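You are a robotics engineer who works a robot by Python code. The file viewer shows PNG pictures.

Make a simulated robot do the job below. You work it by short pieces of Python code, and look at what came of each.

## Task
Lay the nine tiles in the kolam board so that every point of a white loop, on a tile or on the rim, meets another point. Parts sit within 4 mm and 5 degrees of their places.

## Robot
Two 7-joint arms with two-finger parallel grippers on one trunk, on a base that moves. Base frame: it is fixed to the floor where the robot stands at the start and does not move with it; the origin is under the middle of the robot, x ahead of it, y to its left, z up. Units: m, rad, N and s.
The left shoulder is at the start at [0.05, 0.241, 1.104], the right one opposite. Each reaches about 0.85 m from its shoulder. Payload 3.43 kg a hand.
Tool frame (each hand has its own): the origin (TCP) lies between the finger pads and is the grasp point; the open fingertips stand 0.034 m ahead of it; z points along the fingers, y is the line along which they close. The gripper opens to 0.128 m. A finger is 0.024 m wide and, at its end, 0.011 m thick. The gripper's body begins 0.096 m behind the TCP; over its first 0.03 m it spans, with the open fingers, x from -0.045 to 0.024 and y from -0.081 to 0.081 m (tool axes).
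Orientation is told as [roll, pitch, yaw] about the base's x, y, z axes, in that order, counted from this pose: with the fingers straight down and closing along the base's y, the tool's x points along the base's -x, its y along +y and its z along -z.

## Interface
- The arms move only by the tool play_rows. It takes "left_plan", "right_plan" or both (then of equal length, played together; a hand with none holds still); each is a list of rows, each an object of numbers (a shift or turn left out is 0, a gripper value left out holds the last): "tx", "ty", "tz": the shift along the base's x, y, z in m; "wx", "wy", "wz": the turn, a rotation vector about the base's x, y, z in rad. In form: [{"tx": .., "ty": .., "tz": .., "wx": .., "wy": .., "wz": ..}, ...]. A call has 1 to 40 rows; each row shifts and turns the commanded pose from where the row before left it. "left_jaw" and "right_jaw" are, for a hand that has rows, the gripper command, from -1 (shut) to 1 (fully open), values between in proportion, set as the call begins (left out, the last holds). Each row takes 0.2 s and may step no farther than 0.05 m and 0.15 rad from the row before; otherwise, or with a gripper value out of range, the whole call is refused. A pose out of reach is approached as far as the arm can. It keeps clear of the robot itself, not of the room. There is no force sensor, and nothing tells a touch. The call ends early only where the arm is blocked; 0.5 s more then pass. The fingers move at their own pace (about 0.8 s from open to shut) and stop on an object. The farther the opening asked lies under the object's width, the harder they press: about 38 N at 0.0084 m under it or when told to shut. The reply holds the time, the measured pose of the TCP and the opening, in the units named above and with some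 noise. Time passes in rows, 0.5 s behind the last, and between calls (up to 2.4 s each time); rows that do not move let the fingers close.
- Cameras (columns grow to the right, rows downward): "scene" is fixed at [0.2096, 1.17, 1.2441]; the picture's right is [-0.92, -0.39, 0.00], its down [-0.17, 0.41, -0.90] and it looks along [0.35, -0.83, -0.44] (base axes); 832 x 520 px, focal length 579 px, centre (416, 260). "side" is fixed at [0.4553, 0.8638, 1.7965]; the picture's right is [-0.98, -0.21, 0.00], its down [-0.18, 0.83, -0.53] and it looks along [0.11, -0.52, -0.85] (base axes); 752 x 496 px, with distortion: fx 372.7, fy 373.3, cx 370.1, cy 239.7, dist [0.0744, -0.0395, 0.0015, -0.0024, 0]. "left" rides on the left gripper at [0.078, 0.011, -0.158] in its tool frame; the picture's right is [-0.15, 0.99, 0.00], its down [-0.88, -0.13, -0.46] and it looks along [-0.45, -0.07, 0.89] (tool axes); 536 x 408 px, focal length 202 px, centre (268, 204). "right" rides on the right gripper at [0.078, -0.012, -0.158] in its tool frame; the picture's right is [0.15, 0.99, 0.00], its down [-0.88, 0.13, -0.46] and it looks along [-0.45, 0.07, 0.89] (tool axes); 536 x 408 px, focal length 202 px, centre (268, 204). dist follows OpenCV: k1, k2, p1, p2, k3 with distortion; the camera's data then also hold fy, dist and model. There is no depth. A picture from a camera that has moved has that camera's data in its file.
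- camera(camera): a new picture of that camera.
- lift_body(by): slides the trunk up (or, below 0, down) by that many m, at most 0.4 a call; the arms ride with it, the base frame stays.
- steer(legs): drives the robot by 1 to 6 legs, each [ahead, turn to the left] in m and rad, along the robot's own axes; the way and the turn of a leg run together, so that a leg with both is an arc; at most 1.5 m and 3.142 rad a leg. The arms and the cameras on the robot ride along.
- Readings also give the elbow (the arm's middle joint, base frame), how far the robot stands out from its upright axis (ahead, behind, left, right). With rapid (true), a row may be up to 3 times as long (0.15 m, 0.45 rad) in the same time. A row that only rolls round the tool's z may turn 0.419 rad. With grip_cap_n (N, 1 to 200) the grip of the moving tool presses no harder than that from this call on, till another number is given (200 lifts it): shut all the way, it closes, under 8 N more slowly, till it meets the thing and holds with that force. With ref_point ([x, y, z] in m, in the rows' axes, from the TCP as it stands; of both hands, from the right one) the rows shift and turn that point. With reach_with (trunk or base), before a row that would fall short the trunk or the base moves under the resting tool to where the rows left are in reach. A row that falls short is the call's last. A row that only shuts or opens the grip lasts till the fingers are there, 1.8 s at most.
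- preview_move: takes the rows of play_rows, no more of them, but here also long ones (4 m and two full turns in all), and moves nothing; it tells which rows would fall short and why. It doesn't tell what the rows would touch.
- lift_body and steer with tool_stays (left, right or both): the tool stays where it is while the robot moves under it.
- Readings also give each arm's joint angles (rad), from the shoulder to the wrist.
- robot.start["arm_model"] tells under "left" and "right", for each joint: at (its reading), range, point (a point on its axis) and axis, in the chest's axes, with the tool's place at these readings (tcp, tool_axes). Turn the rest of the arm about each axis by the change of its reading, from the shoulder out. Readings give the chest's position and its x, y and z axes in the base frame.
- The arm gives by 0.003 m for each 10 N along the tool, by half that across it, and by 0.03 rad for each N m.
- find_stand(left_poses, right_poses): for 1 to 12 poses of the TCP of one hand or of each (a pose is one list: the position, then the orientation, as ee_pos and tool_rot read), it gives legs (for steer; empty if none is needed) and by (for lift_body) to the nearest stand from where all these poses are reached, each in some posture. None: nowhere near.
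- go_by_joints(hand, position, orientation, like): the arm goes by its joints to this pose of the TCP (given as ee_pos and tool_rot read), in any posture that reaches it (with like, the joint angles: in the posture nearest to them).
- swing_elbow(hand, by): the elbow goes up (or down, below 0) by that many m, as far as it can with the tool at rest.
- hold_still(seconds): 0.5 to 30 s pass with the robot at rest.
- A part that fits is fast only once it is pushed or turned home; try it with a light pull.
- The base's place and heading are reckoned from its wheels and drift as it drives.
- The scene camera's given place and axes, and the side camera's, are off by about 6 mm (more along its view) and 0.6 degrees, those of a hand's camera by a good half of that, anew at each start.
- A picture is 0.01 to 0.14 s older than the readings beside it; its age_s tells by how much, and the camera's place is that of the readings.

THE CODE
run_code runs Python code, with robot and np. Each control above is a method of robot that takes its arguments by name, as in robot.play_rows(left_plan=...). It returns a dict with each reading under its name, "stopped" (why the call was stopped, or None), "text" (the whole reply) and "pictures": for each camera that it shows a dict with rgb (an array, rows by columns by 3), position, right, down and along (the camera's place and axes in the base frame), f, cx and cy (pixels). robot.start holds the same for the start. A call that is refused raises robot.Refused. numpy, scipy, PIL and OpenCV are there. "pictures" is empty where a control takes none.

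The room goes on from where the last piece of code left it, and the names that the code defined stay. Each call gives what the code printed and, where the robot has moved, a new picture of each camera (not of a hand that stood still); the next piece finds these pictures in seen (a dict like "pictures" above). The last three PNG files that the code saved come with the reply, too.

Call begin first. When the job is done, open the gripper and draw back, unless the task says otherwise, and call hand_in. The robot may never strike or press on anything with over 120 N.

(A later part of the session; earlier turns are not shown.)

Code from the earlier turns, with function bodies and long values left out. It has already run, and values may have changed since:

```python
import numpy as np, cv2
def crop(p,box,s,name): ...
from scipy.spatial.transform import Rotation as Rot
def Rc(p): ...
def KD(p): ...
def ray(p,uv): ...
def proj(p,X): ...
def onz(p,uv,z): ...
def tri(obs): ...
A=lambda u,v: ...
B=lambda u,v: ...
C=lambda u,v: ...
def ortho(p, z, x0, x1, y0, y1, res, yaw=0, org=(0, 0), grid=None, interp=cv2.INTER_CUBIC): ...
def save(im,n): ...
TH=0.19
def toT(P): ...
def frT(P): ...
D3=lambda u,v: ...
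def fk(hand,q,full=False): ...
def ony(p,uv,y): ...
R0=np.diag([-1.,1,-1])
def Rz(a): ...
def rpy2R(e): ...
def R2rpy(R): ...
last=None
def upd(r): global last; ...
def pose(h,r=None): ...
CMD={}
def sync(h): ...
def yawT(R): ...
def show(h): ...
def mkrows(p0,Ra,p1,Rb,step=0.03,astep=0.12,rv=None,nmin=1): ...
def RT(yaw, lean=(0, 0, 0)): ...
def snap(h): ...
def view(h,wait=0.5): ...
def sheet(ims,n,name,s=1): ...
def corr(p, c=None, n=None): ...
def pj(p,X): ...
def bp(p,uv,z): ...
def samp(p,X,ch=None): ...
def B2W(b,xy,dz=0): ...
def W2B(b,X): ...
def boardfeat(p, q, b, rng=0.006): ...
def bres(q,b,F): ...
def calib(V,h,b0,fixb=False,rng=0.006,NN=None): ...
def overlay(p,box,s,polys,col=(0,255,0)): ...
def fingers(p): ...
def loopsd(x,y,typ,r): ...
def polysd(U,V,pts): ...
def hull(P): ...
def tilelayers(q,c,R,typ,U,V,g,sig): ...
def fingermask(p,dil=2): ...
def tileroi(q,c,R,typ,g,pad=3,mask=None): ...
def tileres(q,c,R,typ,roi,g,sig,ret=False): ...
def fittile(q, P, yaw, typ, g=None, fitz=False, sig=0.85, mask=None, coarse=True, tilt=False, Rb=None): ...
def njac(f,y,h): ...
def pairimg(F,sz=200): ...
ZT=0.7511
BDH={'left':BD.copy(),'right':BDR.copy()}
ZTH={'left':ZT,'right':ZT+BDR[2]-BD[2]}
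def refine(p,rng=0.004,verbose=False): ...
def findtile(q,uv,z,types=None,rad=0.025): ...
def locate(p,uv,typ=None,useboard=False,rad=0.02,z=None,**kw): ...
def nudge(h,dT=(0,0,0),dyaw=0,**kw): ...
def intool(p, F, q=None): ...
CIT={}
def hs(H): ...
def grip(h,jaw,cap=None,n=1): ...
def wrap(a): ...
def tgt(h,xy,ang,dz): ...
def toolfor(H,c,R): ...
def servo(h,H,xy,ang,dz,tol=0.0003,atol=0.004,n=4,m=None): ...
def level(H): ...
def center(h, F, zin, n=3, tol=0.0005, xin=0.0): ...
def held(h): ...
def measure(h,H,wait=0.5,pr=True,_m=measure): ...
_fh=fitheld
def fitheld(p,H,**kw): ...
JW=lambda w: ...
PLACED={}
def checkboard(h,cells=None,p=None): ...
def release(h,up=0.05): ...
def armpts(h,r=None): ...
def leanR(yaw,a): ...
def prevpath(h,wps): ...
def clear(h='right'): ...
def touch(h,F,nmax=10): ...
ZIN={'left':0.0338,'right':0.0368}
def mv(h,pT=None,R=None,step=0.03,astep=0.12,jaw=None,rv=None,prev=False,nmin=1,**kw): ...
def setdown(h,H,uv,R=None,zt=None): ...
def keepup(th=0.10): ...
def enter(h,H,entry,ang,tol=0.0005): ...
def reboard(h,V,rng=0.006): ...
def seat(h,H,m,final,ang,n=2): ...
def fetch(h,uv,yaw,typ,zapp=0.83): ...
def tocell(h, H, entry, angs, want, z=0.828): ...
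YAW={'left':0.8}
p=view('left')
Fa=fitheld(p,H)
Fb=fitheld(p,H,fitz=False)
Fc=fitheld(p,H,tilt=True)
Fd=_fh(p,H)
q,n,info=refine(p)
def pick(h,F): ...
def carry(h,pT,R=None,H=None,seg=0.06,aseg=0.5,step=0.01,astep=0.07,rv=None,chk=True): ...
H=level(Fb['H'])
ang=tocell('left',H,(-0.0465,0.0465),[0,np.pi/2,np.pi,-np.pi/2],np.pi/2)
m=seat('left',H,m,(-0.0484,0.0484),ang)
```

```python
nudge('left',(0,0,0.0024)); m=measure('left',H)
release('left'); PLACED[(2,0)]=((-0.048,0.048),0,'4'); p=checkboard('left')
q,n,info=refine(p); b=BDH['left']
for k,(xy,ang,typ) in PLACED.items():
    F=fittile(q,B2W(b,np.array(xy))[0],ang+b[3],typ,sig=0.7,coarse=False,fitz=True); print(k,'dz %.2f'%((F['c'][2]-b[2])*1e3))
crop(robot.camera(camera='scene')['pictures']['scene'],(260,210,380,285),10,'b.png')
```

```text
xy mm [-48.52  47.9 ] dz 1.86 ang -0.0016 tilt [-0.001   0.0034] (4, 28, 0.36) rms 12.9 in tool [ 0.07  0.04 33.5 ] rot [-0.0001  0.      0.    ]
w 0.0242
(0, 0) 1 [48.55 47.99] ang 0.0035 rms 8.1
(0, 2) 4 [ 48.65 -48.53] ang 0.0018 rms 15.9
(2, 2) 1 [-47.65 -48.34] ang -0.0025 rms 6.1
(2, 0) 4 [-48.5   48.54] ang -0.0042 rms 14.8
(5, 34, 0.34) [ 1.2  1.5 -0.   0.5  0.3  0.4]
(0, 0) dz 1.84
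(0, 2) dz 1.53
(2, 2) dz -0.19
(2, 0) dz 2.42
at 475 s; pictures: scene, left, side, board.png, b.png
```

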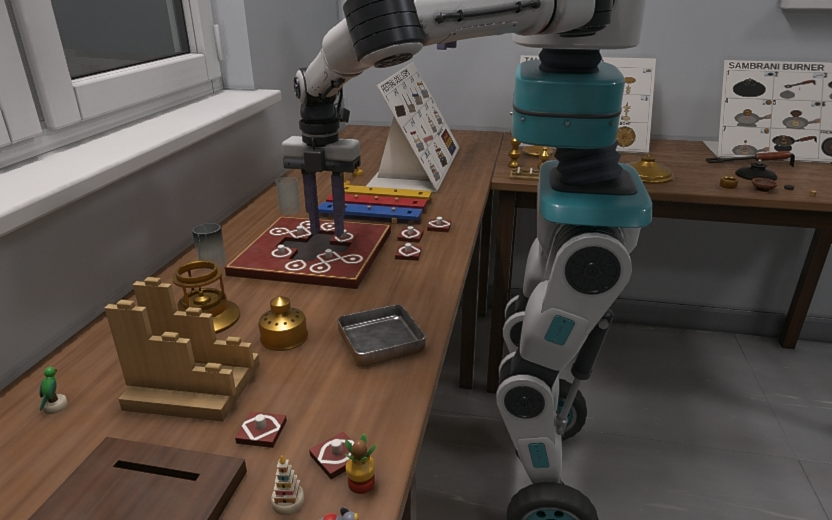

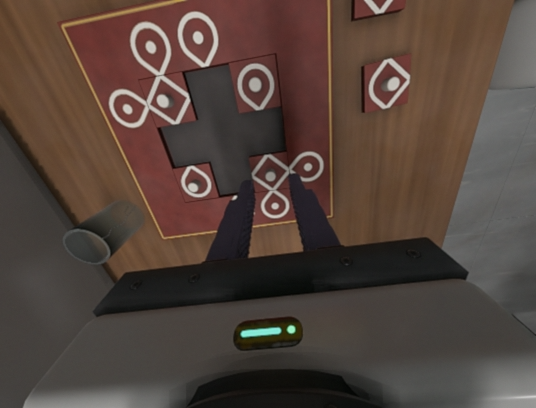

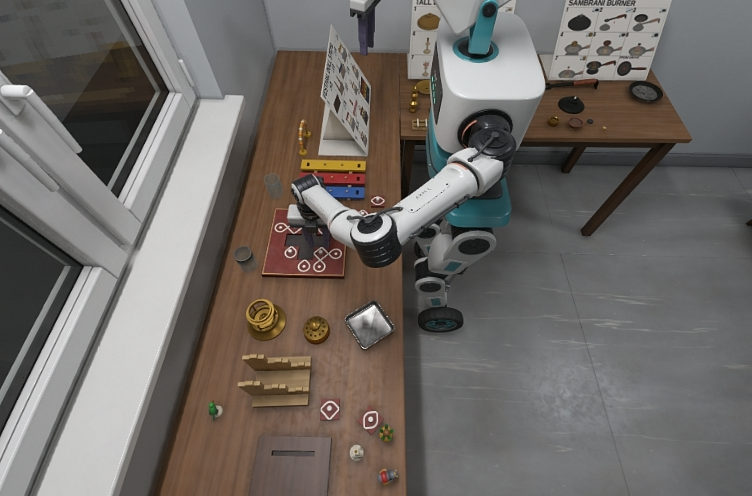

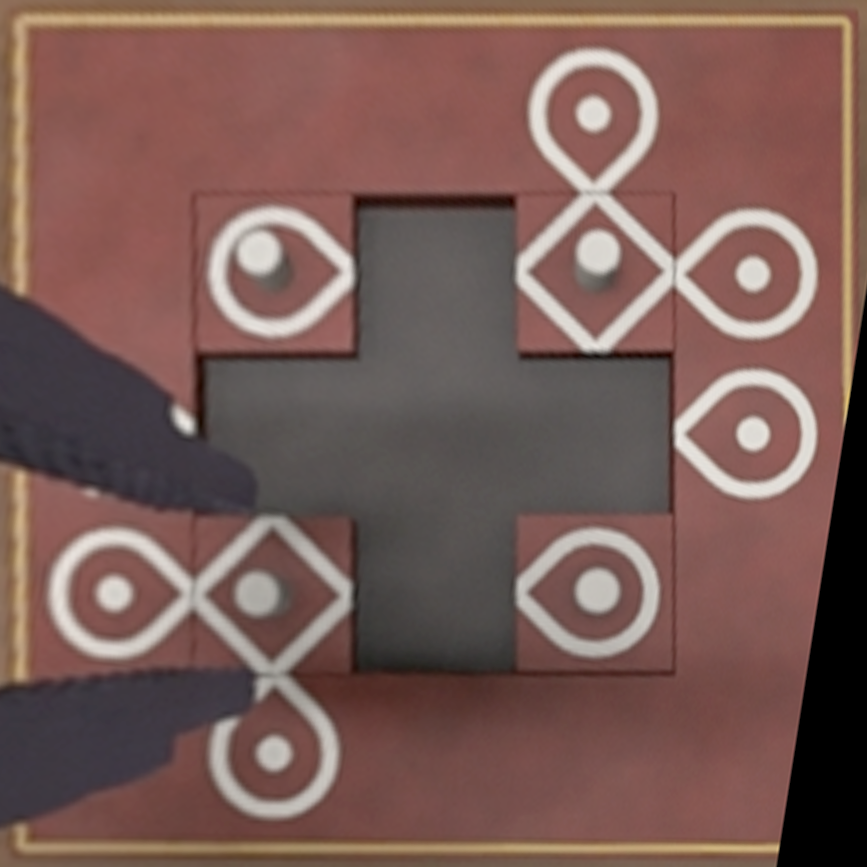

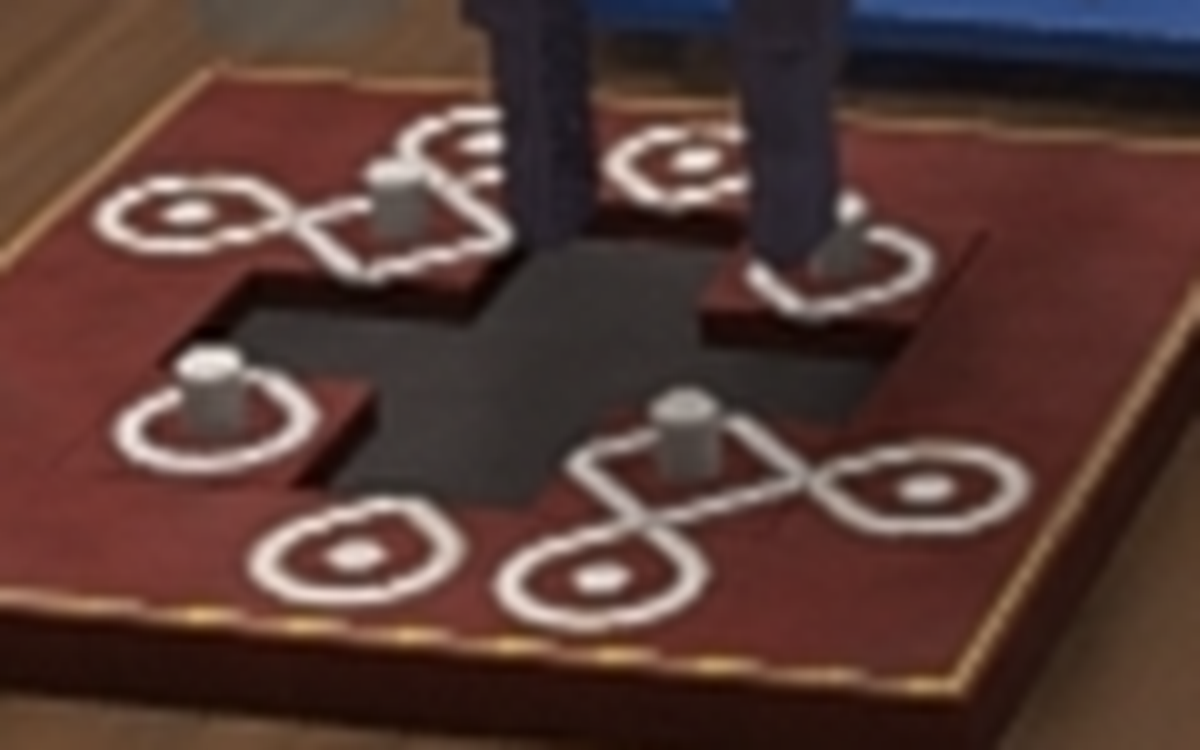

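```python
def onTable(h,p,H):
    q,n,info=refine(p); pc,Rcam=CIT[h]; Rq=Rc(q)
    c=q['position']+Rq@(Rcam.T@(H[0]-pc)); d=c-q['position']; c=q['position']+d*(ZTH[h]-q['position'][2])/d[2]
    H2=(pc+Rcam@((c-q['position'])@Rq),H[1],H[2]); F=fitheld(p,H2,q=q,fitz=False); print('on table',info,np.round(n*1e3,1),hs(F['H'])); return F['H'],info
def pick(h,F):
    F,H,p=center(h,F,ZIN[h]+0.003,n=1,tol=0.001)
    F,H,p=center(h,F,ZIN[h],tol=0.0008,n=2)
    grip(h,-1,20); p=view(h); held(h); Fg=fitheld(p,H); print('gripped',p['w'],hs(Fg['H']))
    H2,info=onTable(h,p,H)
    if info[1]>=15: H=H2
    else: H=((H[0]+H2[0])/2,H2[1],H[2])
    nudge(h,(0,0,0.005)); p=view(h,1.5); held(h); Fh=fitheld(p,H); print('lifted',p['w'],hs(Fh['H']))
    if Fh['H'][0][2]>Fg['H'][0][2]+0.0025: raise RuntimeError('not lifted')
    Fh=fitheld(p,H,fitz=False); return Fh['H']
def enter(h,H,entry,ang,tol=(0.0004,0.0004)):
    entry=np.array(entry); tol=np.array(tol)
    c,R=tgt(h,entry,ang,0.015); tp,Rt=toolfor(H,c,R)
    mv(h,toT(tp),Rt,step=0.005); held(h); m=measure(h,H)
    for i in range(8):
        e=entry-m['xy']; ea=wrap(ang-m['ang']); ez=0.0115-m['dz']
        if (np.abs(e)<tol).all() and abs(ea)<0.007 and abs(ez)<0.0008: break
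        k=1 if i==0 else 0.7
        nudge(h,(k*e[0],k*e[1],k*ez),k*ea if abs(ea)>0.003 else 0,step=0.002); m=measure(h,H)
    else: raise RuntimeError('not lined up')
    lag=0
    for st in(0.002,0.0015,0.0015,0.002,0.002):
        if m['dz']<0.0035: break
        e=entry-m['xy']; e=np.where(abs(e)>0.0003,e*0.5,0); d0=m['dz']
        nudge(h,(e[0],e[1],-st),step=0.001); m=measure(h,H); lag=max(0,lag+st-(d0-m['dz']))
        if lag>0.0018 or np.abs(m['F']['H'][0]-H[0])[:2].max()>0.0008: nudge(h,(0,0,0.004)); raise RuntimeError('blocked on the way in? lag %.4f'%lag)
    return m
H=fetch('left',(0.657,0.0035),np.pi-0.01,'I')
ang=tocell('left',H,(-0.0468,0.0001),[np.pi/2,-np.pi/2],np.pi)
m=enter('left',H,(-0.0468,0.0001),ang,tol=(0.0006,0.0003))
crop(m['p'],(200,120,340,260),7,'b.png')
```

```text
tile [('I', 0.79), ('1', 0.71), ('3', 0.71)] [0.6578 0.0026 0.7511] yaw 1.5595 rms 7.7
in tool [ 1.67 -0.94 46.15] rot [1.5571 0.004  0.0013] rms 9.1
in tool [-0.96  0.48 38.3 ] rot [1.5552 0.0027 0.0022] rms 7.8
in tool [-1.09  0.59 38.5 ] rot [1.5553 0.0026 0.0021] rms 8.1
in tool [ 0.57 -0.57 34.04] rot [1.5546 0.0029 0.0008] rms 8.7
gripped 0.0111 in tool [ 0.29 -0.22 34.69] rot [1.5571 0.0029 0.0008]
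on table (1, 17, 0.18) [-0.2  1.1 -1.3 -0.9  0.4  0.9] in tool [ 0.59 -0.17 33.76] rot [1.5565 0.0029 0.0008]
lifted 0.0111 in tool [ 0.35 -0.23 34.53] rot [1.5566 0.0029 0.0008]
tile angle 1.5707963267948966 tool yaw 3.116857977185588
  carried to [0.6561 0.0025 0.8305] w 0.0111 z in tool [34.8]
  carried to [0.7843 0.1113 0.8294] w 0.0111 z in tool [35.6 36.6 37.5]
xy mm [-48.53  -1.43] dz 15.99 ang -0.0112 tilt [-0.0016  0.0006] (4, 30, 0.19) rms 9.7 in tool [ 0.73 -0.35 33.76] rot [ 1.5559  0.     -0.    ]
xy mm [-46.36   0.34] dz 11.94 ang -0.0008 tilt [-0.0013  0.0001] (4, 29, 0.19) rms 10.6 in tool [ 0.71 -0.47 33.76] rot [1.5551 0.     0.    ]
xy mm [-46.43   0.39] dz 10.44 ang -0.0001 tilt [-0.0016  0.0011] (4, 29, 0.18) rms 10.6 in tool [ 0.68 -0.49 33.76] rot [ 1.5544 -0.     -0.    ]
xy mm [-46.42   0.35] dz 8.54 ang 0.0004 tilt [-0.0015  0.0008] (4, 29, 0.2) rms 10.4 in tool [ 0.68 -0.48 33.76] rot [ 1.5535  0.     -0.    ]
xy mm [-47.42   0.04] dz 7.35 ang 0.0001 tilt [-0.0011 -0.0001] (4, 30, 0.18) rms 10.2 in tool [ 0.7  -0.47 33.76] rot [ 1.5539  0.     -0.    ]
xy mm [-47.31  -1.26] dz 5.95 ang -0.0013 tilt [-0.0012  0.0001] (4, 30, 0.19) rms 10.0 in tool [ 0.66 -0.11 33.76] rot [ 1.5554  0.     -0.    ]
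xy mm [-46.79   0.05] dz 2.98 ang -0.0012 tilt [-0.002   0.0014] (4, 29, 0.21) rms 11.6 in tool [ 0.65 -0.3  33.76] rot [ 1.5553  0.     -0.    ]
at 504 s; pictures: scene, left, side, b.png
```

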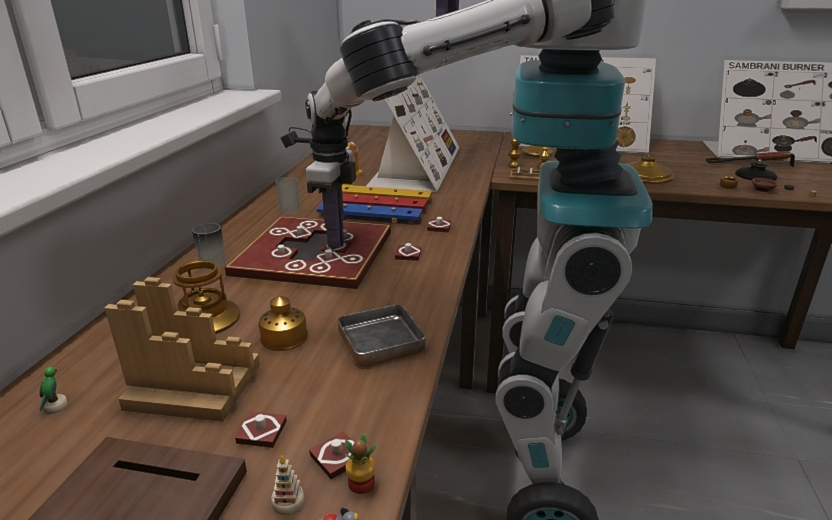

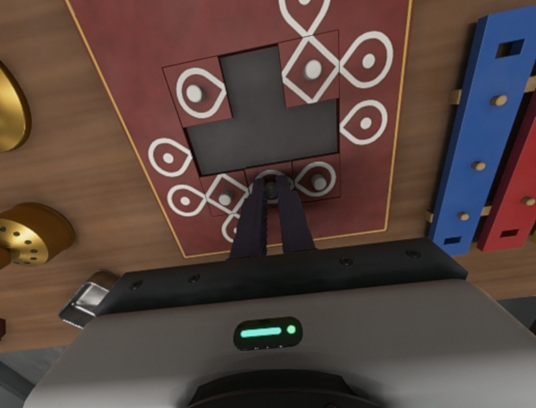

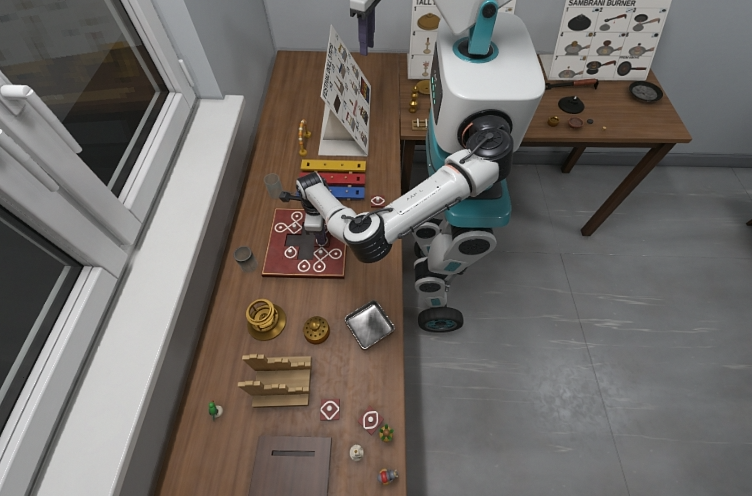

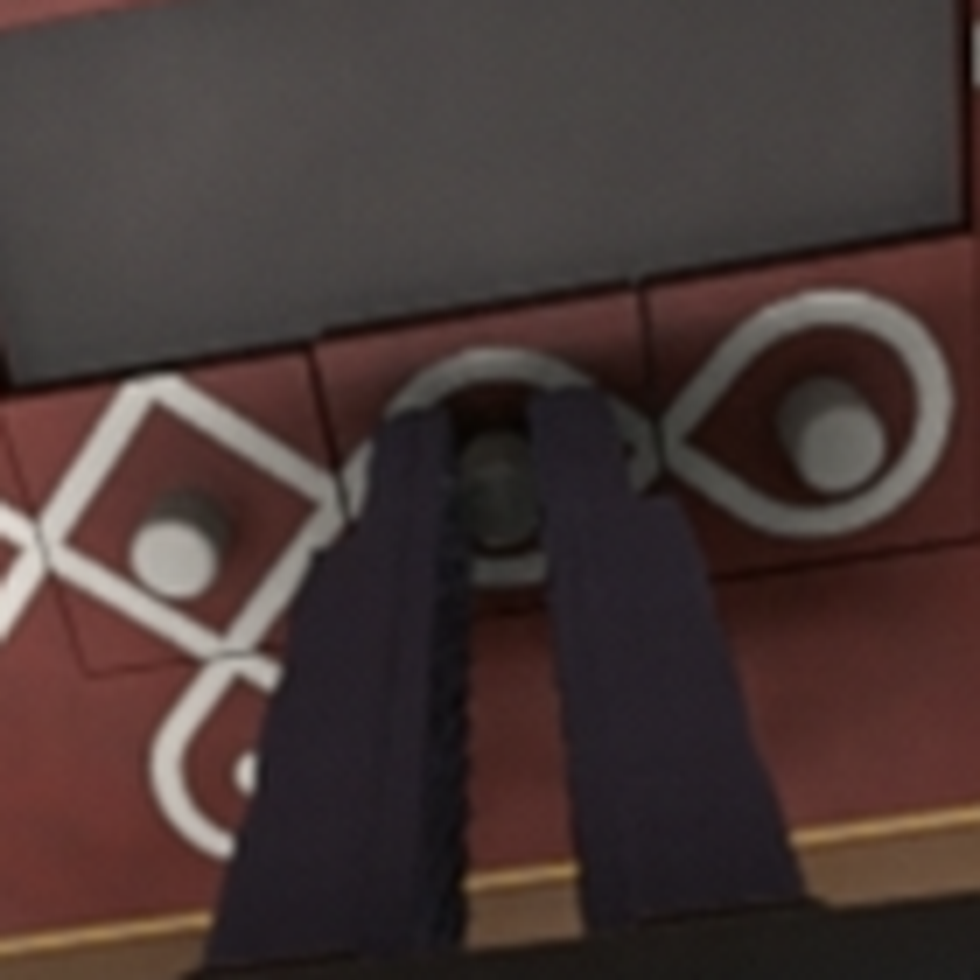

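```python
def seat(h,H,m,final,ang,n=3):
    for i in range(n):
        e=np.array(final)-m['xy']; ea=wrap(ang-m['ang'])
        if np.abs(e).max()<0.00035 and abs(ea)<0.006: break
        k=1 if i==0 else 0.7
        nudge(h,(k*e[0],k*e[1],(0.002-m['dz'])*(i==0)),ea if abs(ea)>0.005 else 0,step=0.001); m=measure(h,H)
    lag=0
    for i in range(4):
        if m['dz']<0.0004 or lag>0.0011: break
        st=min(m['dz']+0.0001,0.0016); d0=m['dz']; nudge(h,(0,0,-st),step=0.001); m=measure(h,H); lag+=st-(d0-m['dz'])
    if lag>0.0011: nudge(h,(0,0,lag-0.0006)); m=measure(h,H)
    return m
m=seat('left',H,m,(-0.0485,0.0001),ang)
assert m['dz']<0.002
release('left'); PLACED[(2,1)]=((-0.048,0),np.pi/2,'I'); p=checkboard('left')
H=fetch('left',(0.645,0.0885),np.pi/2+0.06,'3')
ang=tocell('left',H,(0.0,0.0468),[np.pi],np.pi/2)
m=enter('left',H,(0.0,0.0468),ang,tol=(0.0003,0.0006))
crop(m['p'],(200,120,340,260),7,'b.png')
```

```text
xy mm [-48.45   0.5 ] dz 1.70 ang -0.0013 tilt [-0.0016 -0.0001] (4, 30, 0.18) rms 11.2 in tool [ 0.66 -0.41 33.76] rot [ 1.5555  0.     -0.    ]
xy mm [-48.41   0.44] dz 1.78 ang -0.0010 tilt [-0.0015 -0.0001] (4, 30, 0.18) rms 11.2 in tool [ 0.66 -0.4  33.76] rot [ 1.5551  0.     -0.    ]
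xy mm [-48.37   0.4 ] dz 0.74 ang -0.0009 tilt [-0.0012 -0.0001] (4, 29, 0.16) rms 11.0 in tool [ 0.66 -0.38 33.76] rot [ 1.5549  0.     -0.    ]
xy mm [-48.35   0.36] dz 0.66 ang -0.0014 tilt [-0.     -0.0003] (4, 30, 0.16) rms 11.2 in tool [ 0.66 -0.36 33.76] rot [ 1.5553  0.     -0.    ]
xy mm [-48.45   0.27] dz 0.71 ang -0.0017 tilt [-0.0009 -0.0001] (4, 30, 0.16) rms 10.9 in tool [ 0.65 -0.32 33.76] rot [1.5556 0.     0.    ]
w 0.0241
(0, 0) 1 [48.46 48.02] ang -0.0021 rms 8.1
(0, 2) 4 [ 48.65 -48.54] ang 0.0049 rms 15.7
(2, 2) 1 [-47.5 -48.4] ang 0.0000 rms 8.3
(2, 0) 4 [-48.33  48.71] ang -0.0085 rms 18.6
(2, 1) I [-48.61   0.18] ang -0.0015 rms 11.4
(5, 30, 0.28) [ 1.2  0.4 -0.5  0.9 -1.6  0.2]
tile [('3', 0.9), ('I', 0.84), ('4', 0.8)] [0.6436 0.0872 0.7511] yaw 3.1985 rms 8.4
in tool [-1.37 -1.07 48.73] rot [-1.57   -0.0019  0.0038] rms 7.7
in tool [ 0.09  0.17 35.43] rot [-1.5704 -0.0008  0.0025] rms 7.4
in tool [ 0.15  0.24 35.4 ] rot [-1.5708 -0.0007  0.0023] rms 7.5
in tool [ 0.07 -0.67 33.88] rot [-1.571  -0.0009  0.0028] rms 7.4
gripped 0.0113 in tool [-0.69 -0.16 35.46] rot [-1.5722 -0.0009  0.0028]
on table (2, 23, 0.28) [ 0.1 -0.3  0.4 -1.   0.8  1.9] in tool [-0.18 -0.1  34.06] rot [-1.5734 -0.0009  0.0028]
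lifted 0.0113 in tool [-0.64 -0.14 35.33] rot [-1.5702 -0.0009  0.0028]
tile angle 3.141592653589793 tool yaw 1.559468951256263
  carried to [0.645  0.0877 0.8307] w 0.0113 z in tool [35.5]
  carried to [0.8345 0.1582 0.83  ] w 0.0113 z in tool [35.5 34.  34.6 35.7]
xy mm [-0.1 44.5] dz 18.04 ang -0.0023 tilt [-0.0051  0.0003] (5, 30, 0.31) rms 14.1 in tool [-0.19 -0.16 34.06] rot [-1.5707  0.     -0.    ]
xy mm [-0.14 46.91] dz 10.52 ang -0.0002 tilt [-0.0044  0.0008] (4, 30, 0.33) rms 12.4 in tool [-0.21 -0.11 34.06] rot [-1.5727  0.     -0.    ]
xy mm [ 1.45 47.48] dz 10.54 ang -0.0027 tilt [0.0029 0.0018] (4, 30, 0.31) rms 11.9 in tool [-0.22 -0.19 34.06] rot [-1.5691  0.     -0.    ]
xy mm [-0.55 46.48] dz 11.55 ang 0.0057 tilt [0.003  0.0033] (4, 30, 0.32) rms 13.7 in tool [-0.25 -0.05 34.06] rot [-1.5787  0.     -0.    ]
xy mm [-0.56 46.49] dz 11.29 ang -0.0033 tilt [0.0028 0.0023] (4, 30, 0.32) rms 14.2 in tool [-0.24 -0.06 34.06] rot [-1.578  0.    -0.   ]
xy mm [ 0.57 46.62] dz 12.12 ang -0.0106 tilt [0.0032 0.0026] (4, 29, 0.32) rms 13.1 in tool [-0.22 -0.14 34.06] rot [-1.5709  0.      0.    ]
xy mm [-0.53 46.4 ] dz 11.92 ang 0.0044 tilt [0.0035 0.0026] (4, 30, 0.31) rms 13.2 in tool [-0.23 -0.05 34.06] rot [-1.5772  0.     -0.    ]
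xy mm [-0.49 46.43] dz 11.93 ang 0.0044 tilt [0.0035 0.0026] (4, 30, 0.3) rms 13.7 in tool [-0.23 -0.05 34.06] rot [-1.5771  0.     -0.    ]
xy mm [ 0.32 47.63] dz 11.65 ang -0.0036 tilt [0.0029 0.0032] (4, 30, 0.32) rms 12.6 in tool [-0.2  -0.15 34.06] rot [-1.5693  0.     -0.    ]
Traceback (most recent call last):
  File "code56", line 19, in <module>
    m=enter('left',H,(0.0,0.0468),ang,tol=(0.0003,0.0006))
  File "code55", line 25, in enter
    else: raise RuntimeError('not lined up')
          ^^^^^^^^^^^^^^^^^^^^^^^^^^^^^^^^^^
RuntimeError: not lined up
at 543 s; pictures: scene, left, side, board.png
```

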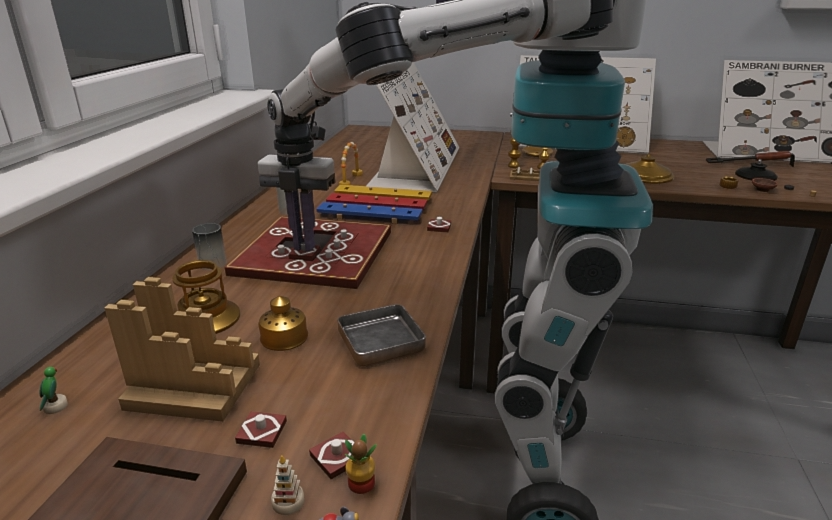

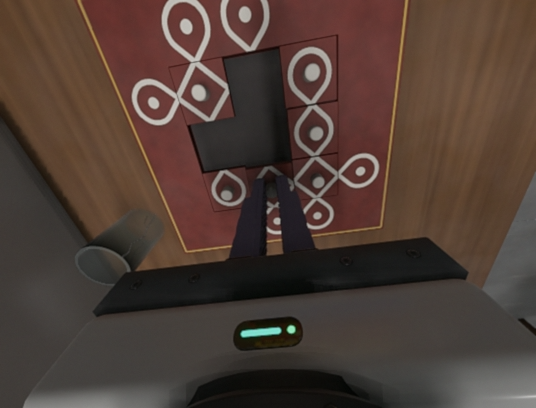

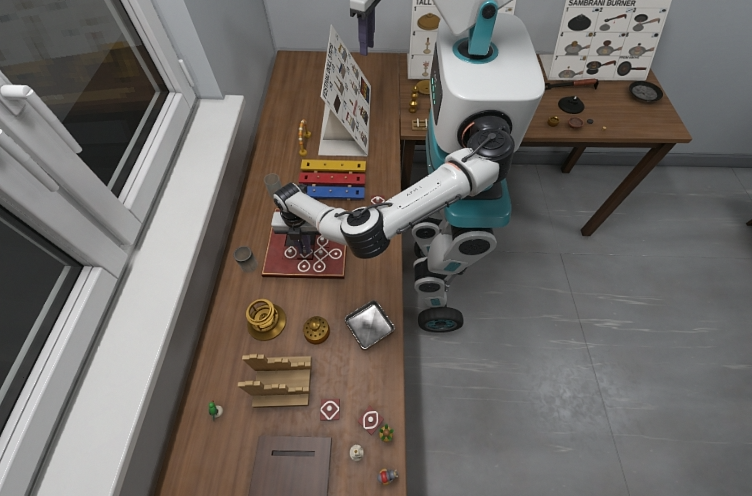

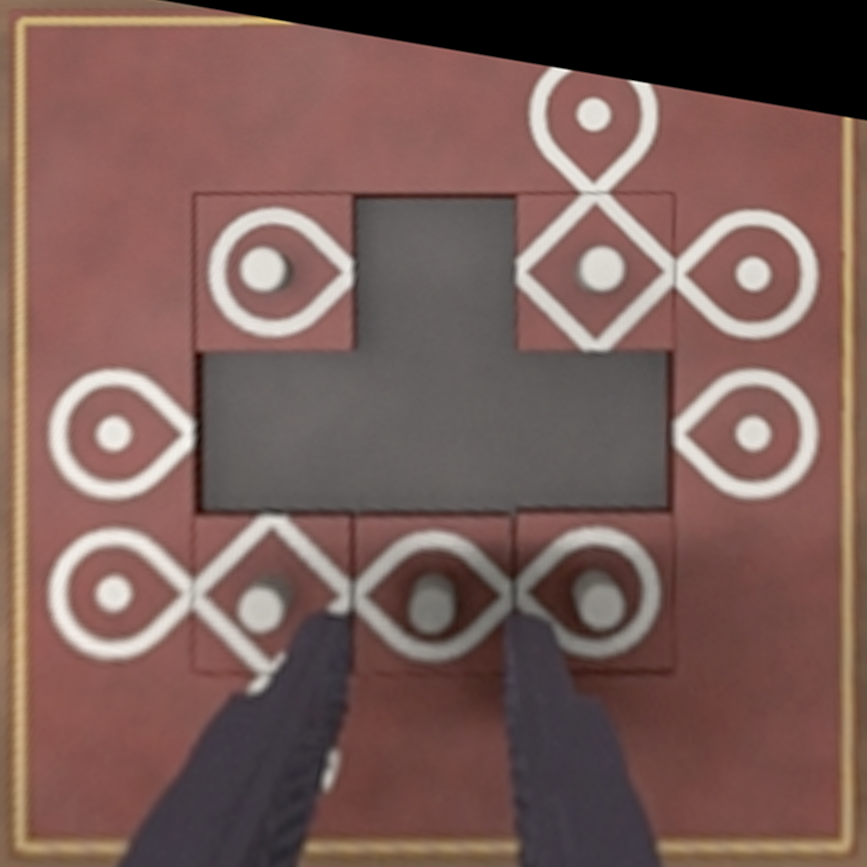

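```python
def lineup(h,H,entry,ang,tol,m=None):
    entry=np.array(entry); tol=np.array(tol); m=m or measure(h,H)
    for i in range(9):
        e=entry-m['xy']; ea=wrap(ang-m['ang']); ez=0.0113-m['dz']
        if (np.abs(e)<tol).all() and abs(ea)<0.008 and abs(ez)<0.001: return m
        k=1 if (i==0 or np.abs(e).max()>0.002) else 0.6
        nudge(h,(k*e[0],k*e[1],k*ez),k*ea if abs(ea)>0.005 else 0,step=0.002); m=measure(h,H)
    raise RuntimeError('not lined up')
def sink(h,H,entry,m):
    entry=np.array(entry); lag=0
    for st in(0.0022,0.0015,0.0015,0.002,0.002,0.002):
        if m['dz']<0.0037: break
        e=entry-m['xy']; e=np.where(abs(e)>0.0004,e*0.5,0); d0=m['dz']
        nudge(h,(e[0],e[1],-st),step=0.001); m=measure(h,H); lag=max(0,lag+st-(d0-m['dz']))
        if lag>0.002 or np.abs(m['F']['H'][0]-H[0])[:2].max()>0.0009: nudge(h,(0,0,0.004)); raise RuntimeError('blocked on the way in? lag %.4f'%lag)
    return m
def enter(h,H,entry,ang,tol=(0.0005,0.0005)):
    c,R=tgt(h,entry,ang,0.015); tp,Rt=toolfor(H,c,R)
    mv(h,toT(tp),Rt,step=0.005); held(h)
    return sink(h,H,entry,lineup(h,H,entry,ang,tol))
m=lineup('left',H,(0,0.047),ang,(0.0006,0.0008)); m=sink('left',H,(0,0.047),m)
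crop(m['p'],(200,120,340,260),7,'b.png')
m=seat('left',H,m,(0.0,0.0485),ang)
assert m['dz']<0.002
release('left'); PLACED[(1,0)]=((0,0.048),np.pi,'3'); p=checkboard('left')
```

```text
xy mm [ 0.31 47.66] dz 11.68 ang -0.0031 tilt [0.0028 0.0031] (4, 30, 0.32) rms 13.9 in tool [-0.2  -0.15 34.06] rot [-1.5698  0.     -0.    ]
xy mm [ 0.17 47.57] dz 10.19 ang -0.0019 tilt [0.0027 0.0028] (4, 30, 0.32) rms 12.6 in tool [-0.21 -0.13 34.06] rot [-1.571  0.    -0.   ]
xy mm [ 0.25 47.5 ] dz 8.93 ang -0.0015 tilt [0.0035 0.0021] (4, 30, 0.31) rms 12.6 in tool [-0.22 -0.12 34.06] rot [-1.5713  0.     -0.    ]
xy mm [ 0.19 47.55] dz 6.93 ang 0.0013 tilt [0.0024 0.0027] (4, 30, 0.33) rms 13.0 in tool [-0.25 -0.11 34.06] rot [-1.5744  0.     -0.    ]
xy mm [-0.16 46.84] dz 4.50 ang 0.0054 tilt [0.0033 0.0022] (4, 30, 0.3) rms 12.0 in tool [-0.25 -0.01 34.06] rot [-1.5781  0.     -0.    ]
xy mm [-1.16 46.61] dz 2.90 ang 0.0067 tilt [0.0031 0.0028] (4, 30, 0.31) rms 12.6 in tool [-0.21  0.09 34.06] rot [-1.5793  0.     -0.    ]
xy mm [ 1.4  46.96] dz 1.52 ang -0.0067 tilt [0.0041 0.0023] (4, 29, 0.3) rms 11.5 in tool [-0.22 -0.15 34.06] rot [-1.5747  0.      0.    ]
xy mm [ 0.91 48.54] dz 2.11 ang 0.0066 tilt [0.0034 0.005 ] (4, 30, 0.31) rms 12.0 in tool [-0.29 -0.1  34.06] rot [-1.5788  0.     -0.    ]
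xy mm [ 0.05 48.22] dz 2.01 ang -0.0012 tilt [ 0.0053 -0.003 ] (4, 30, 0.31) rms 12.7 in tool [-0.26 -0.03 34.06] rot [-1.579  0.     0.   ]
xy mm [-0.21 48.26] dz 0.92 ang -0.0026 tilt [ 0.0032 -0.0016] (4, 30, 0.32) rms 11.9 in tool [-0.23  0.01 34.06] rot [-1.5777  0.     -0.    ]
xy mm [-0.15 48.26] dz 0.90 ang -0.0028 tilt [ 0.0031 -0.0019] (4, 30, 0.32) rms 13.3 in tool [-0.22 -0.01 34.06] rot [-1.5778  0.     -0.    ]
xy mm [-0.14 48.27] dz 0.91 ang -0.0027 tilt [ 0.0022 -0.0008] (4, 30, 0.32) rms 13.7 in tool [-0.22 -0.02 34.06] rot [-1.5779  0.     -0.    ]
w 0.0242
(0, 0) 1 [48.78 47.96] ang -0.0093 rms 8.1
(0, 2) 4 [ 48.64 -48.52] ang 0.0009 rms 14.1
(2, 2) 1 [-47.62 -48.34] ang 0.0011 rms 8.6
(2, 0) 4 [-48.5   48.53] ang -0.0075 rms 17.2
(2, 1) I [-48.66   0.09] ang 0.0016 rms 10.5
(1, 0) 3 [ 0.99 48.41] ang -0.0085 rms 12.0
(5, 30, 0.33) [ 0.1 -0.1  0.5 -0.2 -0.5  1.2]
at 560 s; pictures: scene, left, side, b.png, board.png
```

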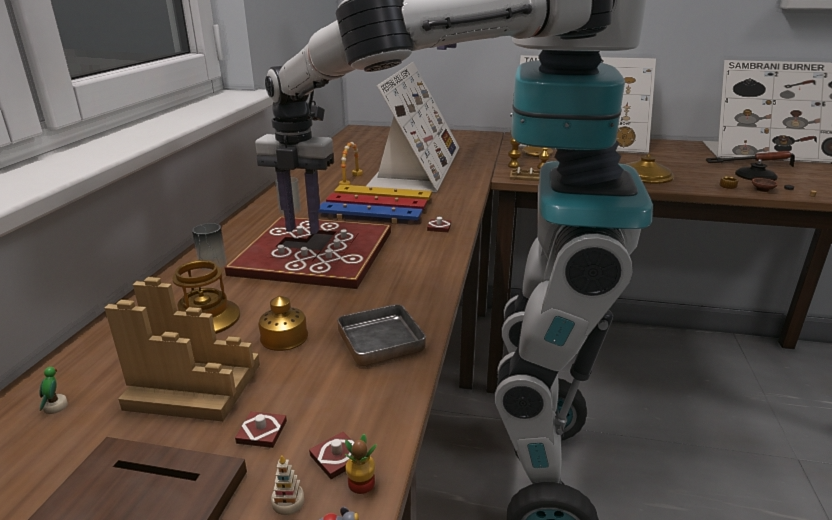

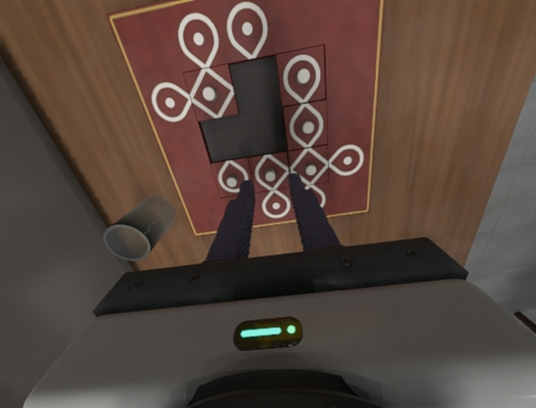

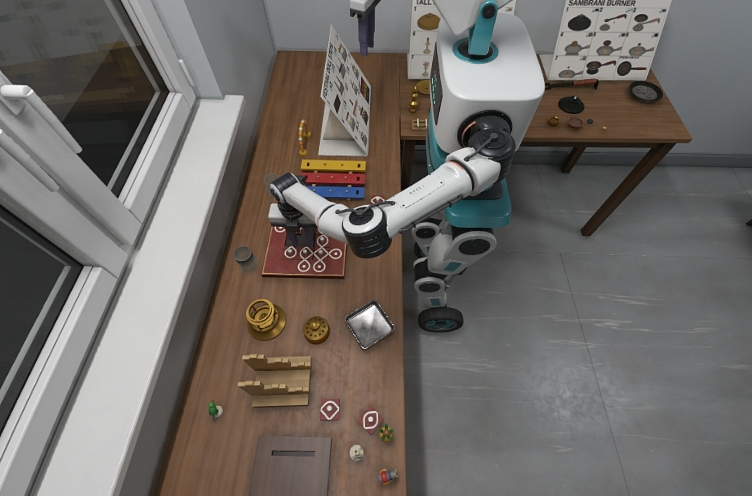

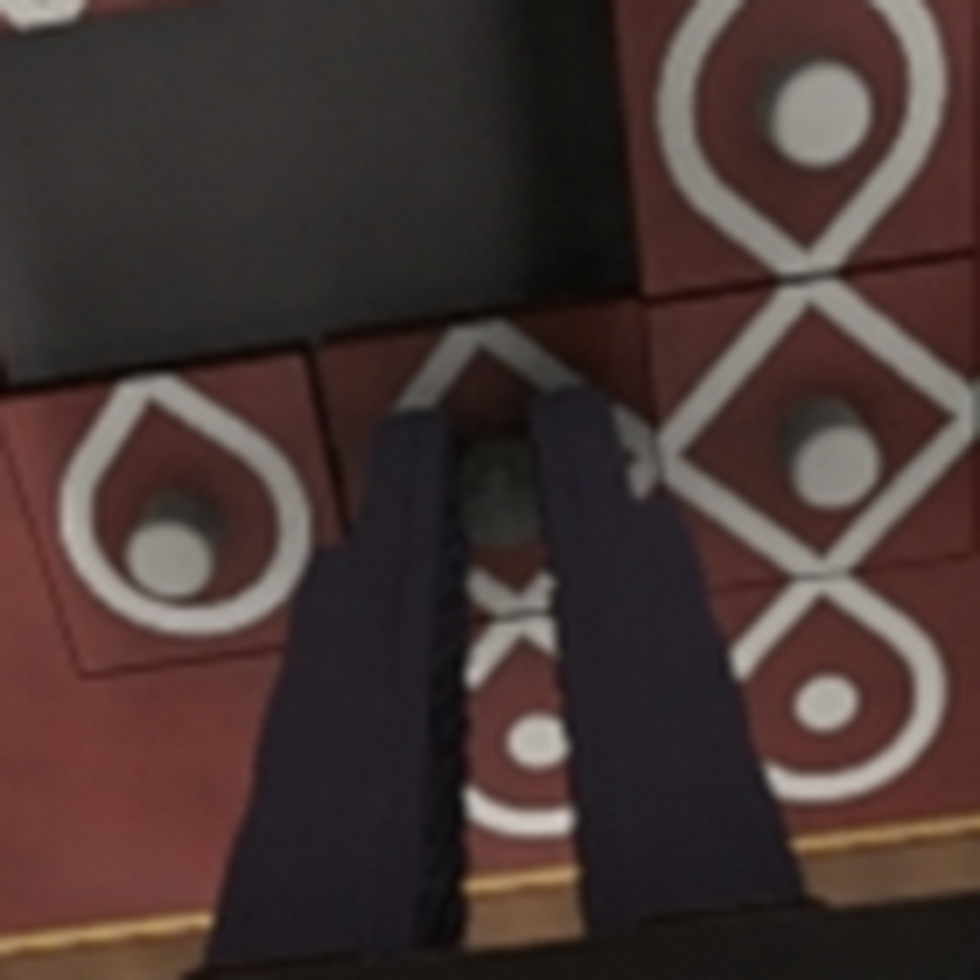

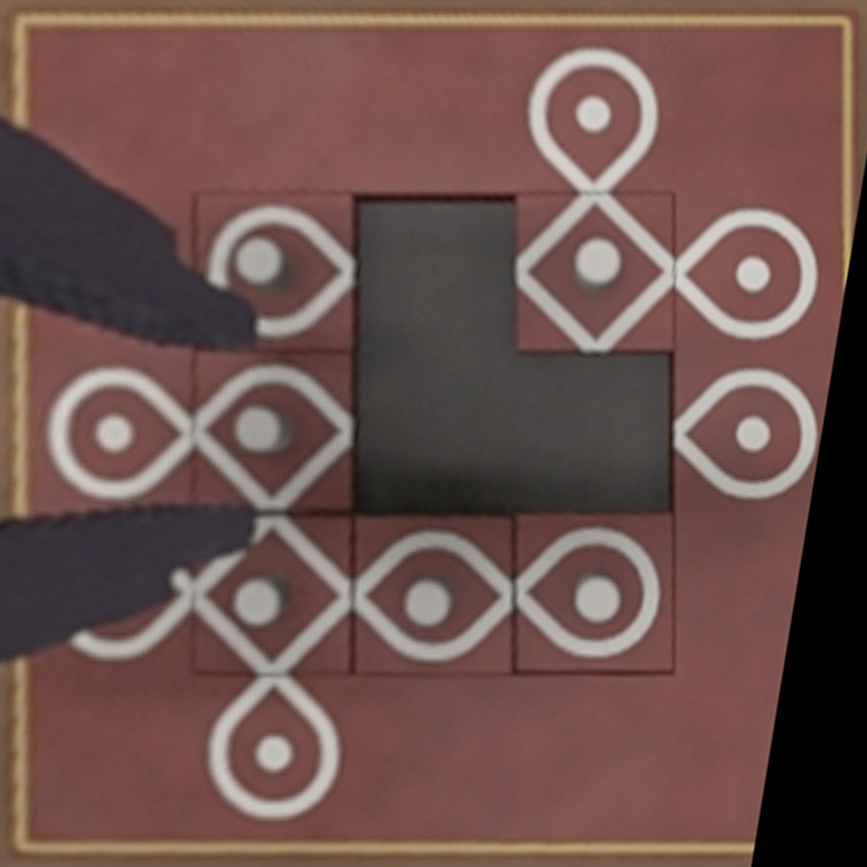

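```python
mv('left',[0.80,0.12,0.87])
prevpath('left',[([0.605,-0.061,0.85],RT(1.58)),([0.605,-0.061,0.784],RT(1.58)),([0.605,-0.061,0.83],RT(1.58)),([0.88,0.114,0.83],RT(0)),([0.882,0.114,0.792],RT(0))])
H=fetch('left',(0.605,-0.061),1.58,'I')
ang=tocell('left',H,(0.047,-0.0003),[np.pi/2,-np.pi/2],0.0)
m=enter('left',H,(0.047,-0.0003),ang,tol=(0.0008,0.0005))
crop(m['p'],(200,120,340,260),7,'b.png')
```

```text
17 every row is in reach
tile [('I', 0.86), ('1', 0.79), ('3', 0.77)] [ 0.6041 -0.0613  0.7511] yaw -0.0033 rms 5.9
in tool [-1.15 -1.73 47.95] rot [ 1.5803  0.0046 -0.0015] rms 6.7
in tool [-0.03  0.11 37.78] rot [ 1.5745  0.0025 -0.001 ] rms 5.3
in tool [ 0.05  0.15 37.54] rot [ 1.5748  0.0025 -0.0011] rms 5.1
in tool [-0.01  0.13 34.11] rot [ 1.5755  0.0048 -0.0007] rms 5.3
gripped 0.011 in tool [-0.93 -0.23 36.36] rot [ 1.5725  0.0048 -0.0007]
on table (3, 22, 0.36) [ 0.4  0.6 -0.2 -1.3  1.1  1.2] in tool [-0.1  -0.11 34.2 ] rot [ 1.5692  0.0048 -0.0007]
lifted 0.011 in tool [-1.02 -0.25 36.61] rot [ 1.5741  0.0048 -0.0007]
tile angle -1.5707963267948966 tool yaw -0.01014852565729063
  carried to [ 0.6058 -0.0608  0.8294] w 0.011 z in tool [37.2]
  carried to [0.8839 0.1118 0.8311] w 0.011 z in tool [37.3 36.9 36.6 35.8 35.3 36.8]
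xy mm [49.61 -2.  ] dz 17.99 ang -0.0072 tilt [ 0.0012 -0.0015] (4, 29, 0.25) rms 8.6 in tool [-0.08 -0.22 34.2 ] rot [ 1.5705  0.     -0.    ]
xy mm [46.17  0.29] dz 11.26 ang -0.0052 tilt [ 0.0011 -0.0013] (4, 30, 0.25) rms 8.6 in tool [-0.07 -0.08 34.2 ] rot [ 1.5686  0.     -0.    ]
xy mm [46.44 -0.88] dz 11.04 ang 0.0058 tilt [ 0.001  -0.0021] (4, 30, 0.23) rms 8.4 in tool [-0.09 -0.21 34.2 ] rot [ 1.5666  0.     -0.    ]
xy mm [47.37 -0.73] dz 10.78 ang 0.0053 tilt [ 0.0015 -0.002 ] (4, 30, 0.22) rms 8.1 in tool [-0.08 -0.22 34.2 ] rot [ 1.5668  0.     -0.    ]
xy mm [47.19 -0.19] dz 9.24 ang 0.0055 tilt [ 0.0013 -0.0025] (4, 30, 0.22) rms 8.2 in tool [-0.09 -0.14 34.2 ] rot [ 1.5668  0.     -0.    ]
xy mm [47.17 -0.19] dz 8.04 ang 0.0049 tilt [ 0.0009 -0.0023] (4, 30, 0.21) rms 8.3 in tool [-0.09 -0.12 34.2 ] rot [ 1.5674  0.     -0.    ]
xy mm [48.07 -1.  ] dz 6.27 ang 0.0070 tilt [ 0.0008 -0.0024] (4, 30, 0.21) rms 7.6 in tool [-0.12 -0.26 34.2 ] rot [ 1.5653  0.     -0.    ]
xy mm [47.88  0.27] dz 3.75 ang 0.0066 tilt [ 0.0011 -0.0021] (4, 30, 0.2) rms 8.2 in tool [-0.11 -0.07 34.2 ] rot [ 1.5659  0.     -0.    ]
xy mm [47.26 -0.49] dz 2.47 ang 0.0135 tilt [ 0.0012 -0.0022] (4, 30, 0.2) rms 7.8 in tool [-0.19 -0.27 34.2 ] rot [ 1.559  0.    -0.   ]
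at 597 s; pictures: scene, left, side, b.png
```

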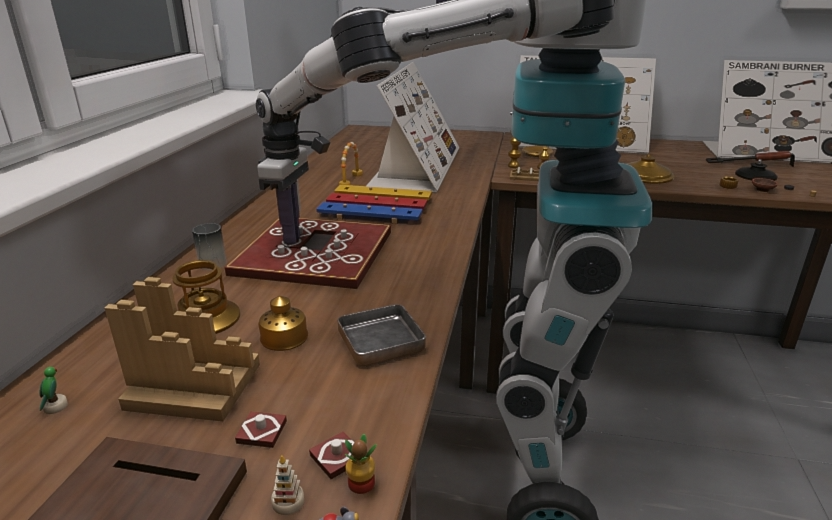

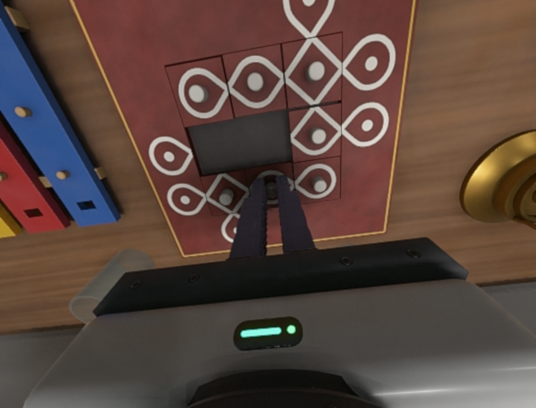

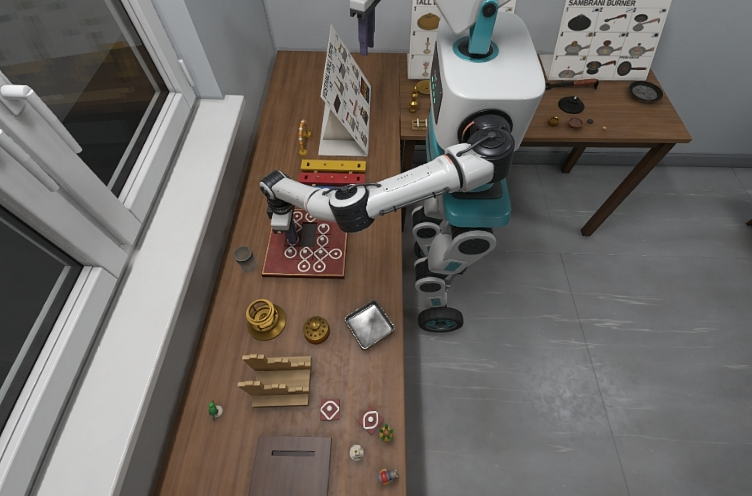

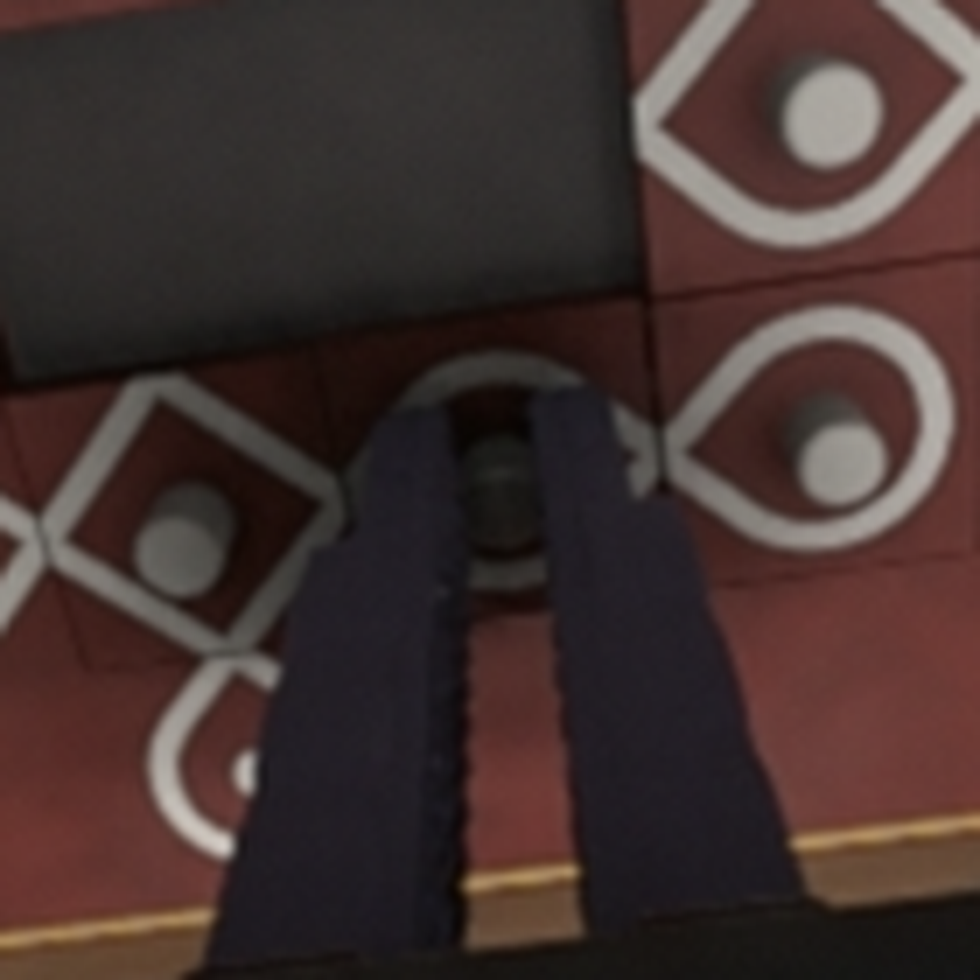

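```python
m=seat('left',H,m,(0.0485,-0.0002),ang)
assert m['dz']<0.002
release('left'); PLACED[(0,1)]=((0.048,0),np.pi/2,'I'); p=checkboard('left')
mv('left',[0.82,0.16,0.96]); mv('left',[0.68,0.50,0.98],RT(0.8)); VA=[view('left')]
mv('left',[0.66,0.62,0.96],RT(1.57)); VA.append(view('left')); show('left')
mv('left',[0.66,0.62,0.96],RT(3.1),rv=np.array([0,0,1.53])); VA.append(view('left')); show('left'); YAW['left']=3.1
sheet([ortho(corr(p),ZT,0.5,0.95,0.42,0.8,0.0009,yaw=TH,grid=0.05)[:500,:420] for p in VA],3,'a.png')
for p in VA[1:]:
    F8=locate(p,(0.717,0.612)); F9=locate(p,(0.613,0.635))
save(VA[1]['rgb'],'b.png')
```

```text
xy mm [47.96  1.  ] dz 2.22 ang -0.0063 tilt [ 0.0014 -0.0018] (4, 30, 0.22) rms 9.3 in tool [-0.15  0.06 34.2 ] rot [ 1.5644  0.     -0.    ]
xy mm [48.19 -0.2 ] dz 1.88 ang -0.0051 tilt [ 0.0012 -0.0022] (4, 30, 0.22) rms 8.6 in tool [-0.17 -0.17 34.2 ] rot [ 1.5631  0.     -0.    ]
xy mm [47.6  -1.09] dz 0.44 ang 0.0000 tilt [ 0.0011 -0.0012] (4, 29, 0.23) rms 7.5 in tool [-0.24 -0.29 34.2 ] rot [ 1.5576  0.     -0.    ]
xy mm [48.51 -0.77] dz 0.39 ang -0.0002 tilt [-0.0014 -0.0013] (4, 29, 0.23) rms 7.9 in tool [-0.22 -0.26 34.2 ] rot [1.5584 0.     0.    ]
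w 0.0241
(0, 0) 1 [48.62 48.08] ang -0.0037 rms 11.9
(0, 2) 4 [ 48.57 -48.7 ] ang -0.0018 rms 11.5
(2, 2) 1 [-47.5  -48.32] ang 0.0015 rms 10.8
(2, 0) 4 [-48.43  48.63] ang -0.0036 rms 16.6
(2, 1) I [-48.6    0.21] ang -0.0012 rms 12.7
(1, 0) 3 [ 0.9  48.51] ang -0.0023 rms 13.5
(0, 1) I [48.43 -0.68] ang -0.0036 rms 9.6
(5, 30, 0.31) [-1.1 -0.2  0.1  1.8 -0.1  0.4]
left T [0.6615 0.6192 0.9624] rp [0.    0.001] yawT 1.561 w 0.036 q [1.723, 1.581, -1.772, 1.21, -1.553, 1.525, -1.957] el [0.3919 0.4894 1.211 ] chestz 1.2121
left T [0.663  0.6189 0.9623] rp [ 0.004 -0.002] yawT 3.088 w 0.036 q [1.628, 1.581, -1.679, 1.21, -1.552, 1.525, -0.424] el [0.3903 0.4929 1.2127] chestz 1.2121
tile [('3', 0.96), ('I', 0.88), ('4', 0.88)] [0.7198 0.6126 0.7511] yaw 1.6075 rms 4.8
tile [('I', 0.95), ('1', 0.86), ('3', 0.85)] [0.6154 0.6354 0.7511] yaw 0.8714 rms 4.5
tile [('3', 0.97), ('L', 0.89), ('4', 0.88)] [0.7208 0.6124 0.7511] yaw 1.6042 rms 4.3
tile [('I', 0.94), ('1', 0.85), ('3', 0.84)] [0.6166 0.6353 0.7511] yaw 0.8756 rms 4.4
at 615 s; pictures: scene, left, side, board.png, a.png, b.png
```

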